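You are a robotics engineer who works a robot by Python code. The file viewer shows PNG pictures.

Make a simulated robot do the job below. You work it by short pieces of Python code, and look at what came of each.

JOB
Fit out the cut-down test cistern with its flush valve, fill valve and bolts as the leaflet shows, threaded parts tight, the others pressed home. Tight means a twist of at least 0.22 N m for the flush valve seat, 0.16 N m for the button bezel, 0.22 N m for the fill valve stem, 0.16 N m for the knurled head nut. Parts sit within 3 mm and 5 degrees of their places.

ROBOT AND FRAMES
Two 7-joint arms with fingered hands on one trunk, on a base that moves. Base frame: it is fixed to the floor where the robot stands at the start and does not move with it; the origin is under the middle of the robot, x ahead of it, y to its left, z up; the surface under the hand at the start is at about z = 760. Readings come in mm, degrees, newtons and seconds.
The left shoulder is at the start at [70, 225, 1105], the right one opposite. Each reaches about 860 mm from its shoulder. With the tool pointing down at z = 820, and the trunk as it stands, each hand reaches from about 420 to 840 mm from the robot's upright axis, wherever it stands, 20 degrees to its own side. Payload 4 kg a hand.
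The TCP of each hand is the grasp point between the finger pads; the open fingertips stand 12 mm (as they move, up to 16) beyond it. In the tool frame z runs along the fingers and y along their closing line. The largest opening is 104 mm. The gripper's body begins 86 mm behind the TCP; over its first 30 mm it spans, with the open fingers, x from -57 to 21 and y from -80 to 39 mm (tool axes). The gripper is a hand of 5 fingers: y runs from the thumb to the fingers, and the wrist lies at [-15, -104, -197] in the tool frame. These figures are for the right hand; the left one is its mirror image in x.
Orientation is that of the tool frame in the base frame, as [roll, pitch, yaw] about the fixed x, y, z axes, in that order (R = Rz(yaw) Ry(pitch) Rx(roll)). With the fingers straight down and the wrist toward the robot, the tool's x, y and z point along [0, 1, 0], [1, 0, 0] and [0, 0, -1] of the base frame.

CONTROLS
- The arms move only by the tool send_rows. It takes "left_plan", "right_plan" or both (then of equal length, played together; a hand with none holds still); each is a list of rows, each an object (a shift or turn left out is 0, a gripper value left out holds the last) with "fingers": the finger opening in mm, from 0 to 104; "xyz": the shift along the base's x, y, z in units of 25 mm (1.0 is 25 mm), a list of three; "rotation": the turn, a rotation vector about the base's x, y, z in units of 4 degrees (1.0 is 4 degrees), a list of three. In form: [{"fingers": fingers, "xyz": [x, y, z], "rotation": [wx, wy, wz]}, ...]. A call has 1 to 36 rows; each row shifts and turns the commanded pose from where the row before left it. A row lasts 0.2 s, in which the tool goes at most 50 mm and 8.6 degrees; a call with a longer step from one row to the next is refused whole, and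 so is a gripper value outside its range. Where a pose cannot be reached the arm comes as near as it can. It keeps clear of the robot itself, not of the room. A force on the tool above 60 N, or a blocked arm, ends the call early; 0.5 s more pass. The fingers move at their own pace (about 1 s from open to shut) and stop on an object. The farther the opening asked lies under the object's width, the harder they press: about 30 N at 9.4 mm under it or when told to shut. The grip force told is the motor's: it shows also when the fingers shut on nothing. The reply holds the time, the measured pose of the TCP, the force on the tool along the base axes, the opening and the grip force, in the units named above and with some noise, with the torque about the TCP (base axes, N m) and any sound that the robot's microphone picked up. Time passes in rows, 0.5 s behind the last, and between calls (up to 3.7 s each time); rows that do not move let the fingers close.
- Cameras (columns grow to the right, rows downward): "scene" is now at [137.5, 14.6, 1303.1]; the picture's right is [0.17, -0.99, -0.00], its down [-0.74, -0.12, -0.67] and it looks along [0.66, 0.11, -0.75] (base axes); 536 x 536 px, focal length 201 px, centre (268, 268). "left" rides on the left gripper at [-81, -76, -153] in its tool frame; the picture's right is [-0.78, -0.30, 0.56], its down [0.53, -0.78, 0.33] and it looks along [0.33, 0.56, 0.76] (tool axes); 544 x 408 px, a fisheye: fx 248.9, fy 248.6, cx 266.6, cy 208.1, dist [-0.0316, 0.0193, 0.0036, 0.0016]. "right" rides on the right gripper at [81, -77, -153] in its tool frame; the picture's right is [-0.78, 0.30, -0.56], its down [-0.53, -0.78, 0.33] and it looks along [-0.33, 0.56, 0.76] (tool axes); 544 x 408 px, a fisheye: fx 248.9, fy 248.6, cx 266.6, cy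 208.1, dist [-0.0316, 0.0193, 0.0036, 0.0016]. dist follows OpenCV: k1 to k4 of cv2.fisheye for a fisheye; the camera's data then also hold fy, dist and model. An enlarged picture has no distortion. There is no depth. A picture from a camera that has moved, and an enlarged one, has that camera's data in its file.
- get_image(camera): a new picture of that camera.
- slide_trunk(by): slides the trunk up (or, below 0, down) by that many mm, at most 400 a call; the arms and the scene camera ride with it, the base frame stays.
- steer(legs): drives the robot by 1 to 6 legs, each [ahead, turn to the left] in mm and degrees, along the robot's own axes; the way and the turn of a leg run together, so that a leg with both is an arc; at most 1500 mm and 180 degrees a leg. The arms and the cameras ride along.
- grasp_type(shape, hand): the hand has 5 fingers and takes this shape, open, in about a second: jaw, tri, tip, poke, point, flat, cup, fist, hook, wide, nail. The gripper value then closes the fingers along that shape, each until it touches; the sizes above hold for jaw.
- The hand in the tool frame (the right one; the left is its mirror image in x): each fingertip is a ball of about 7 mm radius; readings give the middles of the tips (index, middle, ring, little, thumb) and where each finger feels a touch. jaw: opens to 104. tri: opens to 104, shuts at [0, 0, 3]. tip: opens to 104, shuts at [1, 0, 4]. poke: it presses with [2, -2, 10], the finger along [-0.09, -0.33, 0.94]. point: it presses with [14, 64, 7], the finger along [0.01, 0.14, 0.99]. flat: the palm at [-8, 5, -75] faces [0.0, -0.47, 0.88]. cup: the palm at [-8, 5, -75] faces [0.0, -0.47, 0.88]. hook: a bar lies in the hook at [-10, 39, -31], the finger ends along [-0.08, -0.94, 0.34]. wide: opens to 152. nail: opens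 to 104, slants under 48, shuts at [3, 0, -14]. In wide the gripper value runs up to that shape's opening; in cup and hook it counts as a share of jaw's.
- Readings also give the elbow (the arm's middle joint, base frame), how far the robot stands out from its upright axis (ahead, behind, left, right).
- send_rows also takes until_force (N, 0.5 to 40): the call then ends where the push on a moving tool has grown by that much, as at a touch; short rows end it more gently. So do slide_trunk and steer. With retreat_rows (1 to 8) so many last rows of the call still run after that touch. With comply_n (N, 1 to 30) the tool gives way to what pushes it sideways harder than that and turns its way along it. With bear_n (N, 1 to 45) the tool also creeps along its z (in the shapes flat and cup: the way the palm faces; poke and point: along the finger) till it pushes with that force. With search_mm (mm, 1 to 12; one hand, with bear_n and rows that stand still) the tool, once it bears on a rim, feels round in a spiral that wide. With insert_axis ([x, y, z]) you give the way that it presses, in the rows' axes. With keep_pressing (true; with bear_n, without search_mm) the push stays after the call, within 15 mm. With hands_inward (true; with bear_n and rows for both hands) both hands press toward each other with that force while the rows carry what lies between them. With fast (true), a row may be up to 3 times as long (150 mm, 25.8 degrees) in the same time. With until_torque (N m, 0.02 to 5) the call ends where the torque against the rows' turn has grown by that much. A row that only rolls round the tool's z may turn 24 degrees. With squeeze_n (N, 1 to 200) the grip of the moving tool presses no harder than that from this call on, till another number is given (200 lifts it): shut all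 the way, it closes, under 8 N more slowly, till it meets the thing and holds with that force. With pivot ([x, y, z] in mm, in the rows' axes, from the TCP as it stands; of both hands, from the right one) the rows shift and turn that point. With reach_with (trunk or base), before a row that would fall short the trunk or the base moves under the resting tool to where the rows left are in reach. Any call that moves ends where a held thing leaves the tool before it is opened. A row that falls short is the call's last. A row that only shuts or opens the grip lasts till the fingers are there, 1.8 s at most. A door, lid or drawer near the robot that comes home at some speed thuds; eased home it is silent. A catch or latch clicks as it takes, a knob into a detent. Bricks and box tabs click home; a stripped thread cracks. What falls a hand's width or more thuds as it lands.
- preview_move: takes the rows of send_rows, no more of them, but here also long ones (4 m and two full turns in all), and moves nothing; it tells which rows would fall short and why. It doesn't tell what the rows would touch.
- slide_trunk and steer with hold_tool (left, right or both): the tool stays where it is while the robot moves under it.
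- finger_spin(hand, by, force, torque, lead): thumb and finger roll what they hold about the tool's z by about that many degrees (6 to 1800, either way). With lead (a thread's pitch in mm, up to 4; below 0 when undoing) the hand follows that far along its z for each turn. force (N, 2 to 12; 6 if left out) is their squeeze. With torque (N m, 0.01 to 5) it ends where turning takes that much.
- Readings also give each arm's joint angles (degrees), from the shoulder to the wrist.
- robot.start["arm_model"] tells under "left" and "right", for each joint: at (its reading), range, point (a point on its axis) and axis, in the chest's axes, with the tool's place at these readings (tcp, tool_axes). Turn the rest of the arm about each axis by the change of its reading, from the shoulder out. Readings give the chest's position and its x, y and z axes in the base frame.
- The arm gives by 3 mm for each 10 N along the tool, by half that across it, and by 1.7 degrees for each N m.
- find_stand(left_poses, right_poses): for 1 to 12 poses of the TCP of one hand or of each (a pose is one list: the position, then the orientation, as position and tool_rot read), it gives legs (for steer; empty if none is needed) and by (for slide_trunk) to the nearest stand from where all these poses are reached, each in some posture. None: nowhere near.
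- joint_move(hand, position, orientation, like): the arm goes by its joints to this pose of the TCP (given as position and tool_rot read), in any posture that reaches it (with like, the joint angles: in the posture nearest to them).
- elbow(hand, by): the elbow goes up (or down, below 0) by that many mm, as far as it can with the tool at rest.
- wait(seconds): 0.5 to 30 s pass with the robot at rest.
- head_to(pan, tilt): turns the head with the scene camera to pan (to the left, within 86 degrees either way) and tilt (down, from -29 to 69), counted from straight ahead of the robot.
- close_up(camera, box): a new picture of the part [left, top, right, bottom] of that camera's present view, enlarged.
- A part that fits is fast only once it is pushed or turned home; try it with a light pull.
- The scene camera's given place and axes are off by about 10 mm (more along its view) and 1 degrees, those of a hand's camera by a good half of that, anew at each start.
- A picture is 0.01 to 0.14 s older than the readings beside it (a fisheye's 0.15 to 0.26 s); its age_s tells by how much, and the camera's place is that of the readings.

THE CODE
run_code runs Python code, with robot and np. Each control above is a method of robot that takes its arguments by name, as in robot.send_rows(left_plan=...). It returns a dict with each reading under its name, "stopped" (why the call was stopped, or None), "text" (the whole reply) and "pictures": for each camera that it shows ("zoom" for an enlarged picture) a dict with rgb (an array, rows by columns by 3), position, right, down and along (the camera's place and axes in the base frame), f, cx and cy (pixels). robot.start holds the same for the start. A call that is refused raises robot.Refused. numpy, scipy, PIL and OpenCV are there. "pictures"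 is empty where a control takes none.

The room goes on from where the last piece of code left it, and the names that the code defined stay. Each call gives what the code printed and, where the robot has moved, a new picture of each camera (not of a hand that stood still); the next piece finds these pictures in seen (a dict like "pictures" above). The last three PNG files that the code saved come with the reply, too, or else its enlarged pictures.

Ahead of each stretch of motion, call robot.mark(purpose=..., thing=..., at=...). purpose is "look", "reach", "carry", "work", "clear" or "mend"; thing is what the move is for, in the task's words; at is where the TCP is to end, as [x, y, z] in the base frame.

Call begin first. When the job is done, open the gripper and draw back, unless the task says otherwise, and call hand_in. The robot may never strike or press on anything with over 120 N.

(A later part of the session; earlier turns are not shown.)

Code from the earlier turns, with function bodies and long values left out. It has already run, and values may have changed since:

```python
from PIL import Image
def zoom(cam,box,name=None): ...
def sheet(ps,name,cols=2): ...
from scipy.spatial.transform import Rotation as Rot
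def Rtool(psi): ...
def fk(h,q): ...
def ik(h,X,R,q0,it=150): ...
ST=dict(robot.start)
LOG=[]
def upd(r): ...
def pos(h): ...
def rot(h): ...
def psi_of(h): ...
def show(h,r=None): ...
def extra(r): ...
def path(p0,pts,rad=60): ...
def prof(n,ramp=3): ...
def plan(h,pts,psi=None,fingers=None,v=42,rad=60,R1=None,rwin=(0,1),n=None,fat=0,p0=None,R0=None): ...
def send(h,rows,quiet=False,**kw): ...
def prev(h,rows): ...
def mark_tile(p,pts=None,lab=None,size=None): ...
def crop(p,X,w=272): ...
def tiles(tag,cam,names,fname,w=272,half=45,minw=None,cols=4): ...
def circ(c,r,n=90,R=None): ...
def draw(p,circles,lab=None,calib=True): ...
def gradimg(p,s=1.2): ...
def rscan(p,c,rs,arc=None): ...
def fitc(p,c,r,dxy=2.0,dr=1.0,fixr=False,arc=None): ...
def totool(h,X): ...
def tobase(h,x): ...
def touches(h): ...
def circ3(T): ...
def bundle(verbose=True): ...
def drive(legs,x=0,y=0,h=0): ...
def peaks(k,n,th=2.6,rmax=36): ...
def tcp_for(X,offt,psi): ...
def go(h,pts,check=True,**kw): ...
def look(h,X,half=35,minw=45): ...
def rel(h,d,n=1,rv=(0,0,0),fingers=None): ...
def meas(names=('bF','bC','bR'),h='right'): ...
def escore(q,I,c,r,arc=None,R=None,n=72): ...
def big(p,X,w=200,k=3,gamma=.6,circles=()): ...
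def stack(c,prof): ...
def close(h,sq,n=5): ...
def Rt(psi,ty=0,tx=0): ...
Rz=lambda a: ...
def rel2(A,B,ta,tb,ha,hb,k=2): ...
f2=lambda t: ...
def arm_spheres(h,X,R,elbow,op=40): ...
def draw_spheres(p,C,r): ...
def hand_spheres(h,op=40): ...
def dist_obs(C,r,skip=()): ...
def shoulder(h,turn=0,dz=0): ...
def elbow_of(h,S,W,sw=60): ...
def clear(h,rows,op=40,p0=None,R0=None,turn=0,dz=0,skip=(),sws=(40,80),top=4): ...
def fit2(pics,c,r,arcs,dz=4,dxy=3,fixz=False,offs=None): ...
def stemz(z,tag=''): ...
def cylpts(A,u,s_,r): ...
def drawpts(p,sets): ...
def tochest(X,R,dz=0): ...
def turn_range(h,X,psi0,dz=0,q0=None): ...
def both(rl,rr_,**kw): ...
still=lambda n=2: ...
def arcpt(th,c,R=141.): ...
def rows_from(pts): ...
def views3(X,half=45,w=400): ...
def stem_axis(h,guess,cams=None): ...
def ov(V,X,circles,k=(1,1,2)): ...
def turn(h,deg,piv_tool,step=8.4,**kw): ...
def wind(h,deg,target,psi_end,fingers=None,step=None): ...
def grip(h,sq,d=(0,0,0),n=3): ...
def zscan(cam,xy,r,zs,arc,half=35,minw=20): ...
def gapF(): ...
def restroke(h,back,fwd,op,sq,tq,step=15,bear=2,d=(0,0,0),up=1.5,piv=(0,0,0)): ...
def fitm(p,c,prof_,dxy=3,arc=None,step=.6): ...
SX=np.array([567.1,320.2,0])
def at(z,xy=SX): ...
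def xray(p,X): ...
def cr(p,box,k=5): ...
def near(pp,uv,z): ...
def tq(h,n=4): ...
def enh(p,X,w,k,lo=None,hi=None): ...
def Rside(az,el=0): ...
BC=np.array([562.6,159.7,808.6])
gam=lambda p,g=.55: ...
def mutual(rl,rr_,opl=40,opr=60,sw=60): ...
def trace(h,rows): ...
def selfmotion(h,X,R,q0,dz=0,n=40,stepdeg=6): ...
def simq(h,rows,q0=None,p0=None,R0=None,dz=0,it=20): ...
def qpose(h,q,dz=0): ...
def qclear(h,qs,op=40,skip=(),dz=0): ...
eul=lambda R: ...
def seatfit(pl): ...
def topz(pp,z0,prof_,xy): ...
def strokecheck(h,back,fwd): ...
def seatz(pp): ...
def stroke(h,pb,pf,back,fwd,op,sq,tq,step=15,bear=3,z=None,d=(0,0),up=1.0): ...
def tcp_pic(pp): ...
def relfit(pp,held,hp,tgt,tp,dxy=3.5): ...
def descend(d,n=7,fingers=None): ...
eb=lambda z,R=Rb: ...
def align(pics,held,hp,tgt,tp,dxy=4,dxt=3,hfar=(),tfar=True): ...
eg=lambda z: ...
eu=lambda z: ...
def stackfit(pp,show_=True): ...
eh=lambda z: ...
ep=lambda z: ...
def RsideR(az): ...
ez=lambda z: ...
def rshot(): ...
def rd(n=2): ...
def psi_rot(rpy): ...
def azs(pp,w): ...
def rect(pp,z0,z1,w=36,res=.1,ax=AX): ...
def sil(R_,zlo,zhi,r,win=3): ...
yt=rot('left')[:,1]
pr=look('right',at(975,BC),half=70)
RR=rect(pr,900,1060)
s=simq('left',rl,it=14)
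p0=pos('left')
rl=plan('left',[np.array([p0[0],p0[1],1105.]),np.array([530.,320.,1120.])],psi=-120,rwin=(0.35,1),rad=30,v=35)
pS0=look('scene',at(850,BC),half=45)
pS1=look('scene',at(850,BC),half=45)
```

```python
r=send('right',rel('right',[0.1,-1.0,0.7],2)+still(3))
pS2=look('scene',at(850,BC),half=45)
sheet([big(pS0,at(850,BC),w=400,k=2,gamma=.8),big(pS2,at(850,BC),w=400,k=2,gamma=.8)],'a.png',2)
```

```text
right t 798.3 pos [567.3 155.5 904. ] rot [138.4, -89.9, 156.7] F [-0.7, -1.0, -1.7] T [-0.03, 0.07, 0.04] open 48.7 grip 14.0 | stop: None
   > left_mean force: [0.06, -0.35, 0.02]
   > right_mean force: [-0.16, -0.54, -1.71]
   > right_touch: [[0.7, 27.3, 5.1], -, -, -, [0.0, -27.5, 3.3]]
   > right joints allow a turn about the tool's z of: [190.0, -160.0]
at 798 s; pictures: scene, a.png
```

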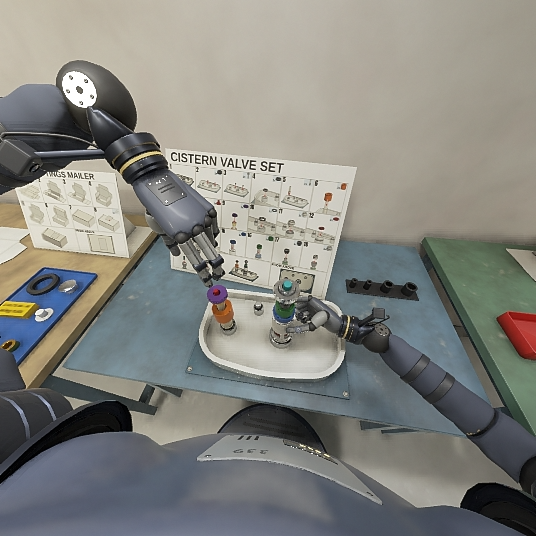

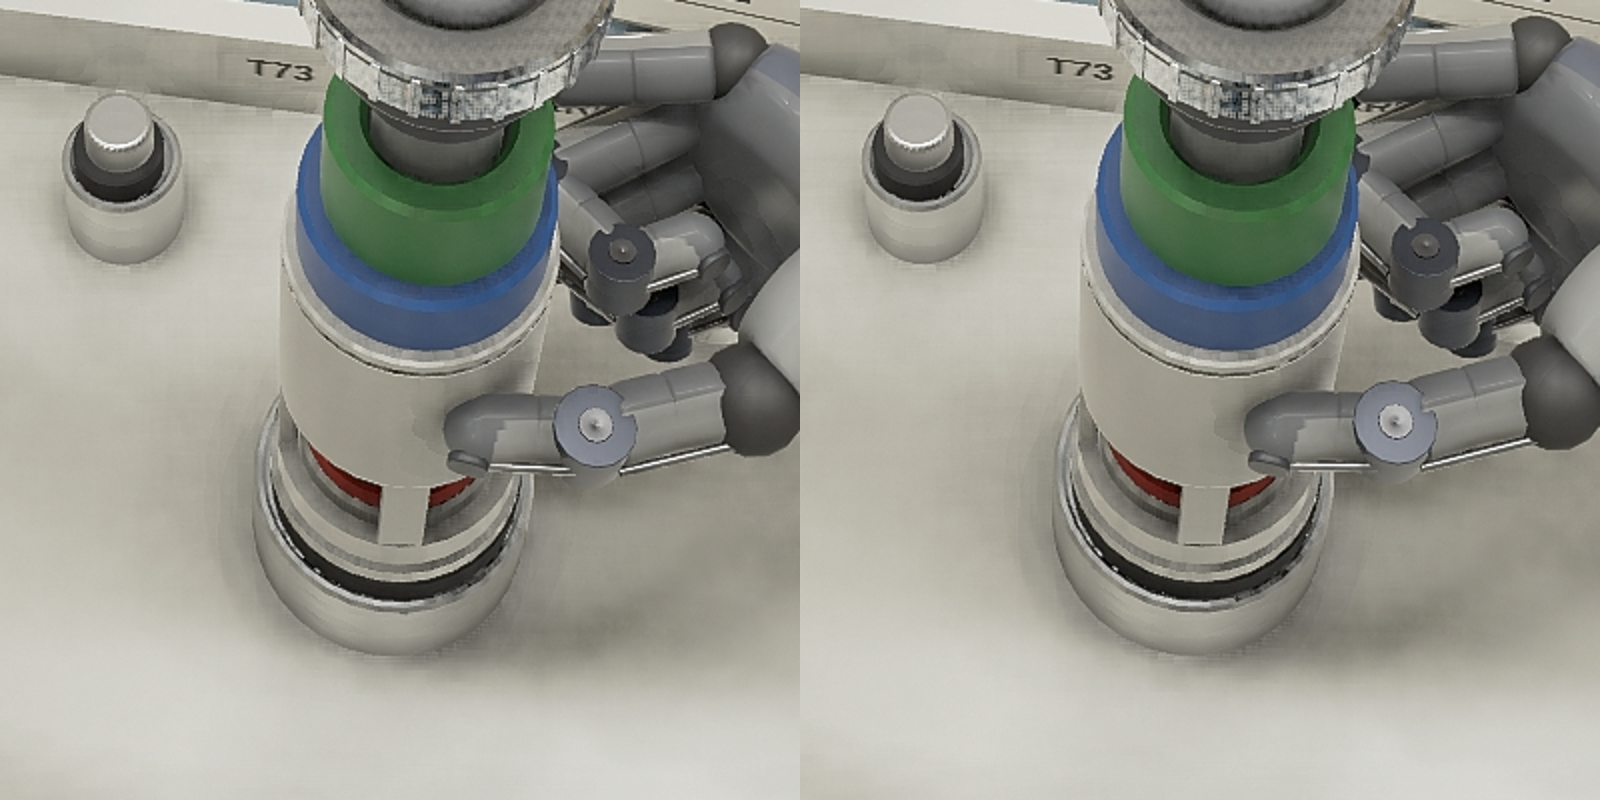

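```python
r=send('right',rel('right',[0,0,1.6],2)+still(3))
pS2=look('scene',at(850,BC),half=45)
sheet([big(pS0,at(850,BC),w=400,k=2,gamma=.8),big(pS2,at(850,BC),w=400,k=2,gamma=.8)],'a.png',2)
```

```text
right t 799.4 pos [566.9 155.2 904.6] rot [-158.4, -89.9, 93.3] F [-0.7, 0.6, -5.8] T [-0.05, 0.02, 0.0] open 47.9 grip 14.2 | stop: None
   > left_mean force: [-0.09, 0.03, 0.14]
   > right_mean force: [-0.92, -0.25, -5.01]
   > right_touch: [[-1.0, 27.8, 5.4], -, -, -, [-1.1, -26.8, 3.6]]
   > right joints allow a turn about the tool's z of: [190.0, -160.0]
at 799 s; pictures: scene, a.png
```

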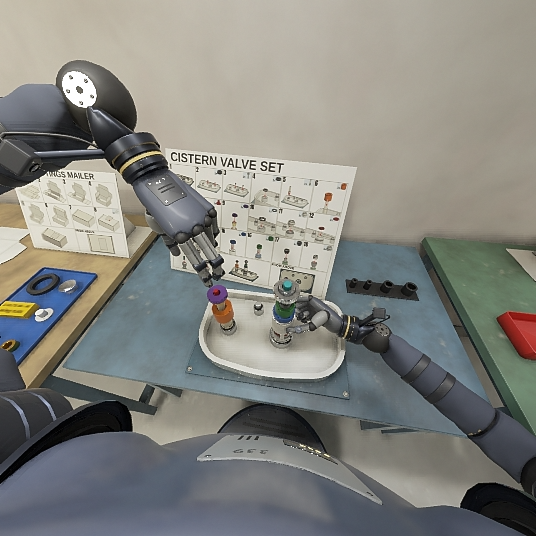

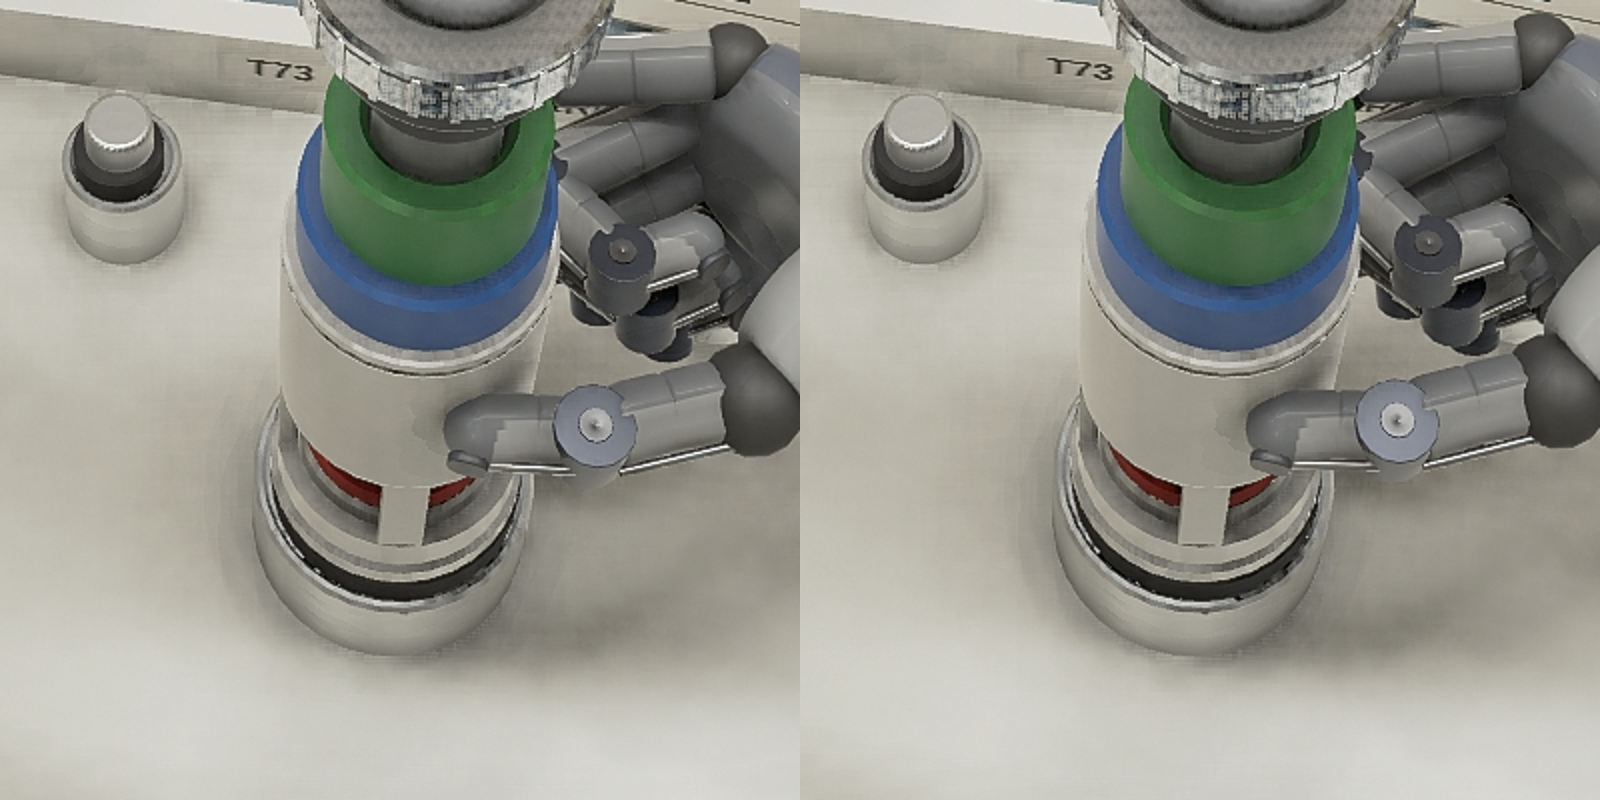

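```python
zt=rot('right')[:,2];p0=pos('right')
pe=np.array([590.,10.,1000.])
rr=plan('right',[p0-60*zt+[0,0,8],pe],v=35,rad=40)
s=simq('right',rr,it=14);print(max(t[1] for t in s),qclear('right',[t[0] for t in s],op=68),s[-1][0].round(0),s[-1][2].round(0))
t=robot.preview_move(right_plan=rr)['text'];print(t[:60])
robot.mark(purpose='clear',thing='flush valve cage',at=[float(x) for x in pe])
r=send('right',rel('right',[0,0,-3.6],2))
r=send('right',[{'fingers':0}]*2,squeeze_n=2.5)
if 'heard' not in r['text']:
    r=send('right',[{'fingers':66}]+rel('right',-3*zt,1,fingers=68))
    print(ST['right_fingertips'])
    if 'heard' not in r['text'] and not touches('right'):
        p0=pos('right');rr=plan('right',[p0-57*zt+[0,0,10],pe],v=35,rad=40)
        r=send('right',rr)
```

```text
4.763188026157431e-13 [('cage', (4, 0, 22)), ('blue', (7, 0, 22)), ('green', (11, 0, 22)), ('cup', (11, 0, 22))] [ 11.  62. -29. 112. 151. -46.  -4.] [ 306. -361. 1012.]
every row is in reach
right fingertips at the last pose, as 
right t 800.3 pos [567.1 155.1 903.8] rot [89.1, -89.8, -154.1] F [-0.9, -0.4, 0.3] T [0.05, -0.02, 0.03] open 48.4 grip 14.2 | stop: None
   > right_touch: [[-0.5, 27.6, 5.2], -, -, -, [0.5, -27.8, 4.9]]
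   > right joints allow a turn about the tool's z of: [190.0, -160.0]
right t 801.1 pos [566.9 155.3 903.4] rot [89.1, -89.8, -154.1] F [-0.2, 0.1, 1.0] T [0.03, -0.01, 0.05] open 51.0 grip 2.9 | stop: None
   > left_mean force: [0.15, -0.23, 0.05]
   > right_mean force: [-0.48, -0.34, 0.9]
   > right_touch: [[0.9, 27.2, 5.0], -, -, -, [1.4, -27.6, 3.4]]
   > right joints allow a turn about the tool's z of: [190.0, -160.0]
right t 802.6 pos [567.6 152.  903.7] rot [136.0, -89.9, 159.0] F [-0.2, -0.6, 0.5] T [0.0, 0.01, 0.01] open 71.3 grip 0.0 | stop: None
   > right joints allow a turn about the tool's z of: [190.0, -160.0]
[[0.4, 40.0, 4.2], [-9.2, -4.2, -47.3], [-24.7, -7.5, -56.9], [-36.1, -7.9, -61.7], [-0.4, -41.1, 2.7]]
at 803 s; pictures: scene, right
```

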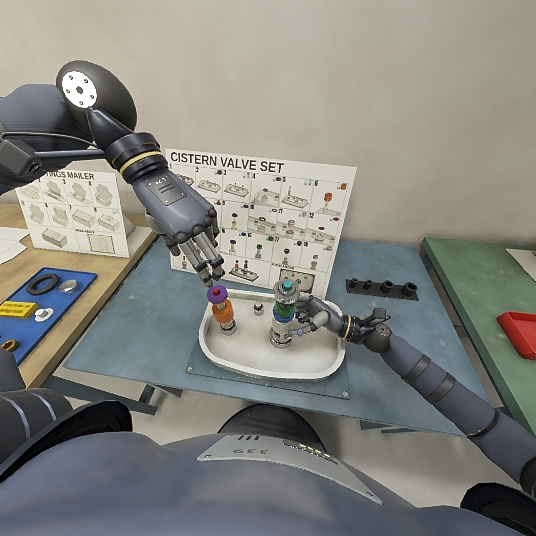

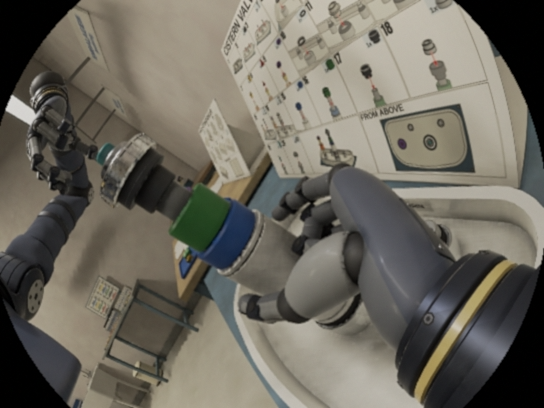

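```python
p0=pos('right');rr=plan('right',[p0-57*zt+[0,0,10],pe],v=35,rad=40)
r=send('right',rr)
ps=look('scene',at(940,BC),half=110)
pl=look('left',at(930,BC),half=130);pr=look('right',at(930,BC),half=130)
sheet([stackfit(ps),big(pl,at(930,BC),w=500,k=2,gamma=.9),big(pr,at(930,BC),w=500,k=2,gamma=.9)],'a.png',3)
```

```text
right t 804.6 pos [589.9  11.9 999. ] rot [138.5, -89.8, 156.3] F [-0.1, -0.6, -0.3] T [0.0, 0.0, -0.02] open 71.3 grip 0.0 | stop: None
   > right joints allow a turn about the tool's z of: [180.0, -120.0]
boss [563.3 159.9 808.6] cage [563.3 159.9 925.4] blue [565.  159.5 944.2] green [565.7 158.9 971.5]
at 805 s; pictures: scene, right
```

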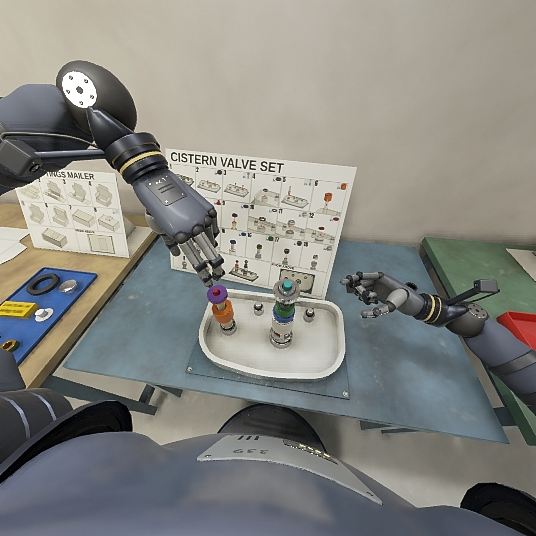

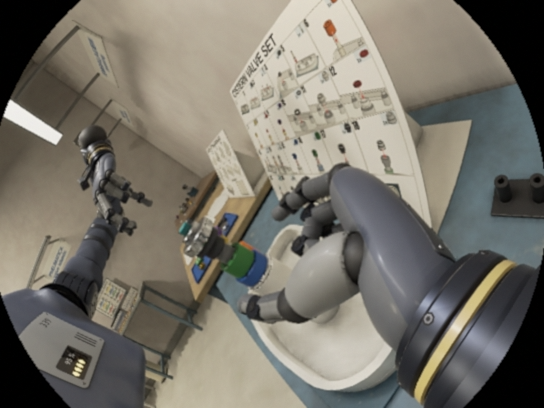

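View a.png

```text
The path a.png is not an absolute path, it should start with `/`. Maybe you meant /a.png?
```

```python
import os;print(os.getcwd())
ps=look('scene',at(930,BC),half=135);RS=rect(ps,790,1075,w=45,res=.25)
for n,a,b_,r_ in(('boss',795,803,33),('cage',880,900,29),('blue',930,940,26.2),('green',950,968,22.2),('bezel',1020,1028,28),('pin',1042,1047,8.3)):
    print('scene',n,sil(RS,a,b_,r_))
pr=look('right',at(975,BC),half=85);RR=rect(pr,790,1075,w=45,res=.25)
pl=look('left',at(930,BC),half=130);RL=rect(pl,790,1075,w=45,res=.25)
pf=look('scene',at(900,SX),half=110);RF=rect(pf,770,1055,w=45,res=.25,ax=np.array(SX[:2]))
pf2=look('left',at(900,SX),half=110)
print(RS[3].round(2),RR[3].round(2),RL[3].round(2))
sheet([Image.fromarray((255*(x[0]/255)**.85).astype('uint8')) for x in (RS,RR,RL,RF)],'fin1.png',4)
z1=zoom('scene',[190,265,360,390]);z2=zoom('scene',[165,225,335,305])
sheet([z1,pf2],'fin2.png',2)
```

```text
/workdir/runs/start0
scene boss (np.float64(-1.25), np.float64(33.25), np.float64(33.32))
scene cage (np.float64(-0.12), np.float64(28.62), np.float64(29.22))
scene blue (np.float64(0.38), np.float64(26.12), np.float64(26.36))
scene green (np.float64(-0.75), np.float64(24.0), np.float64(22.3))
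scene bezel (np.float64(0.5), np.float64(28.25), np.float64(28.2))
scene pin (np.float64(0.88), np.float64(10.12), np.float64(8.31))
[-0. -1.  0.] [1.   0.06 0.  ] [-0.97 -0.23  0.  ]
at 805 s; pictures: fin1.png, fin2.png
```

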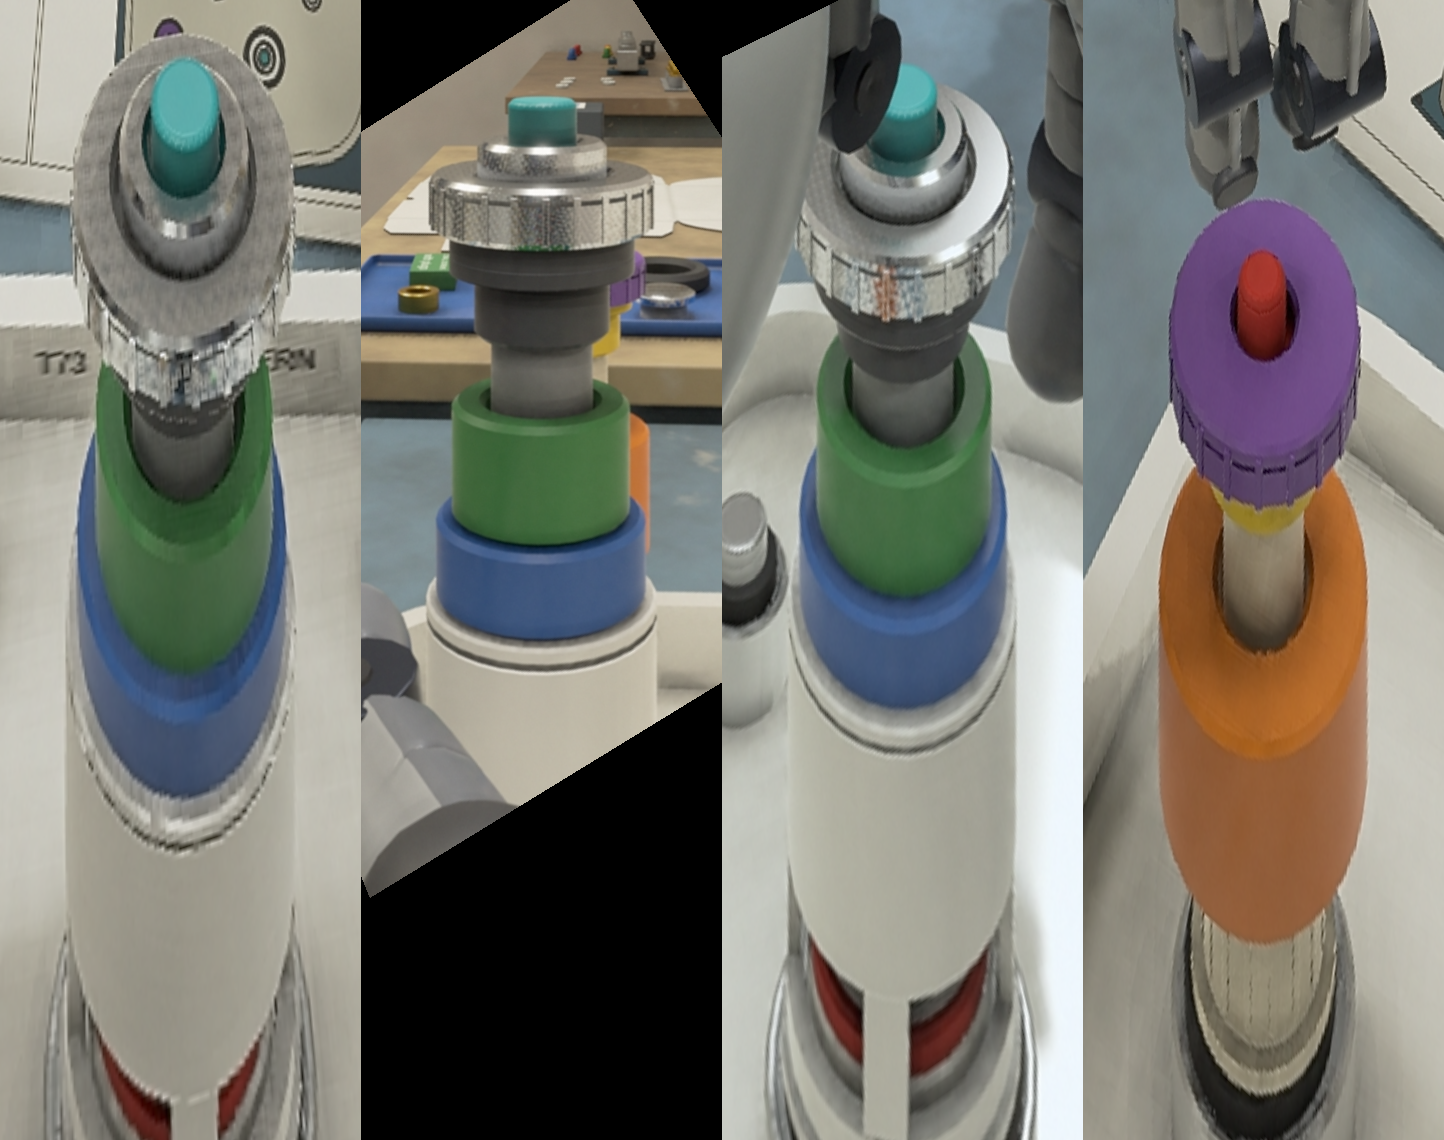

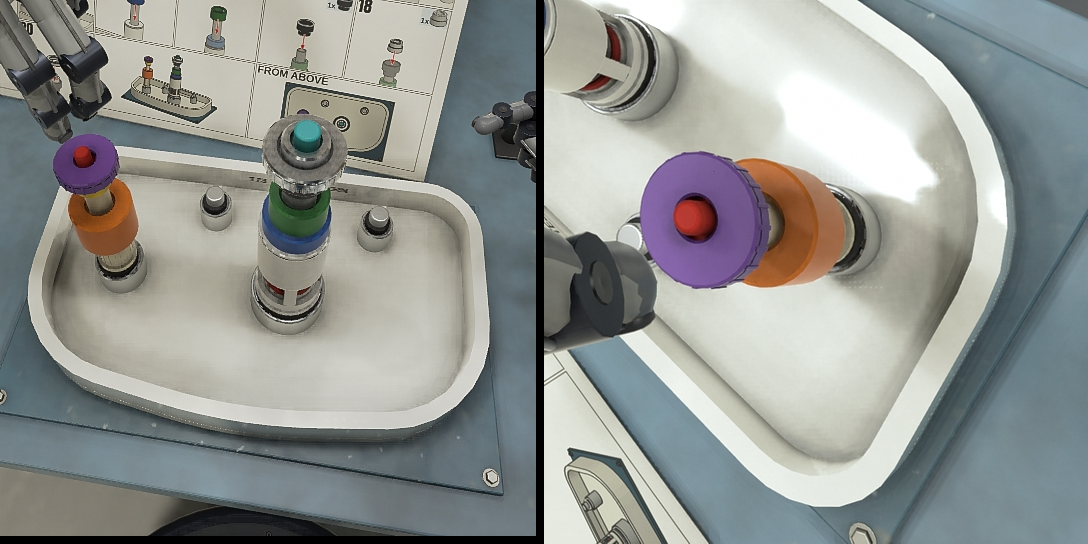

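```python
z1=zoom('scene',[222,250,268,290]);z2=zoom('scene',[275,260,321,305])
b1=look('scene',[638,241,820],half=20,minw=22);b2=look('scene',[639,80,820],half=20,minw=22)
sheet([z1,z2,b1,b2],'fin3.png',2)
print([ (L['time'],[l for l in L['text'].split('\n') if 'heard' in l]) for L in LOG if 'heard' in L.get('text','')])
print(ST['left_opening'],ST['right_opening'],pos('left'),pos('right'))
```

```text
[(347.8, ['heard: snap']), (611.0, ['heard: snap']), (653.2, ['heard: snap']), (703.6, ['heard: pop']), (765.7, ['heard: pop']), (766.8, ['heard: snap']), (777.9, ['heard: snap']), (779.8, ['heard: pop']), (788.8, ['heard: snap'])]
82.5 71.3 [ 531.3  321.2 1119.6] [589.9  11.9 999. ]
at 805 s; pictures: fin3.png
```

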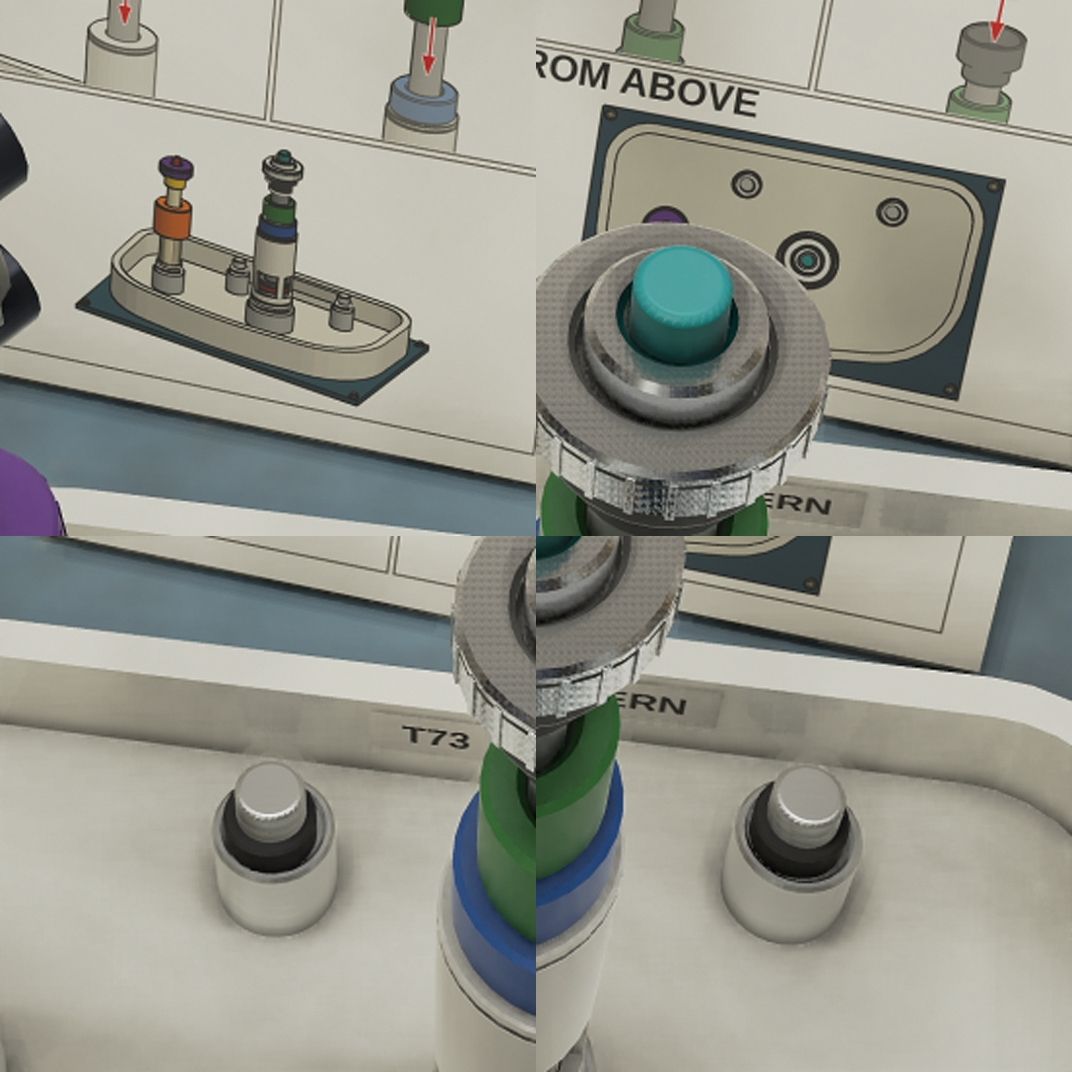

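Request:
hand_in()

```text
Handed in.
```

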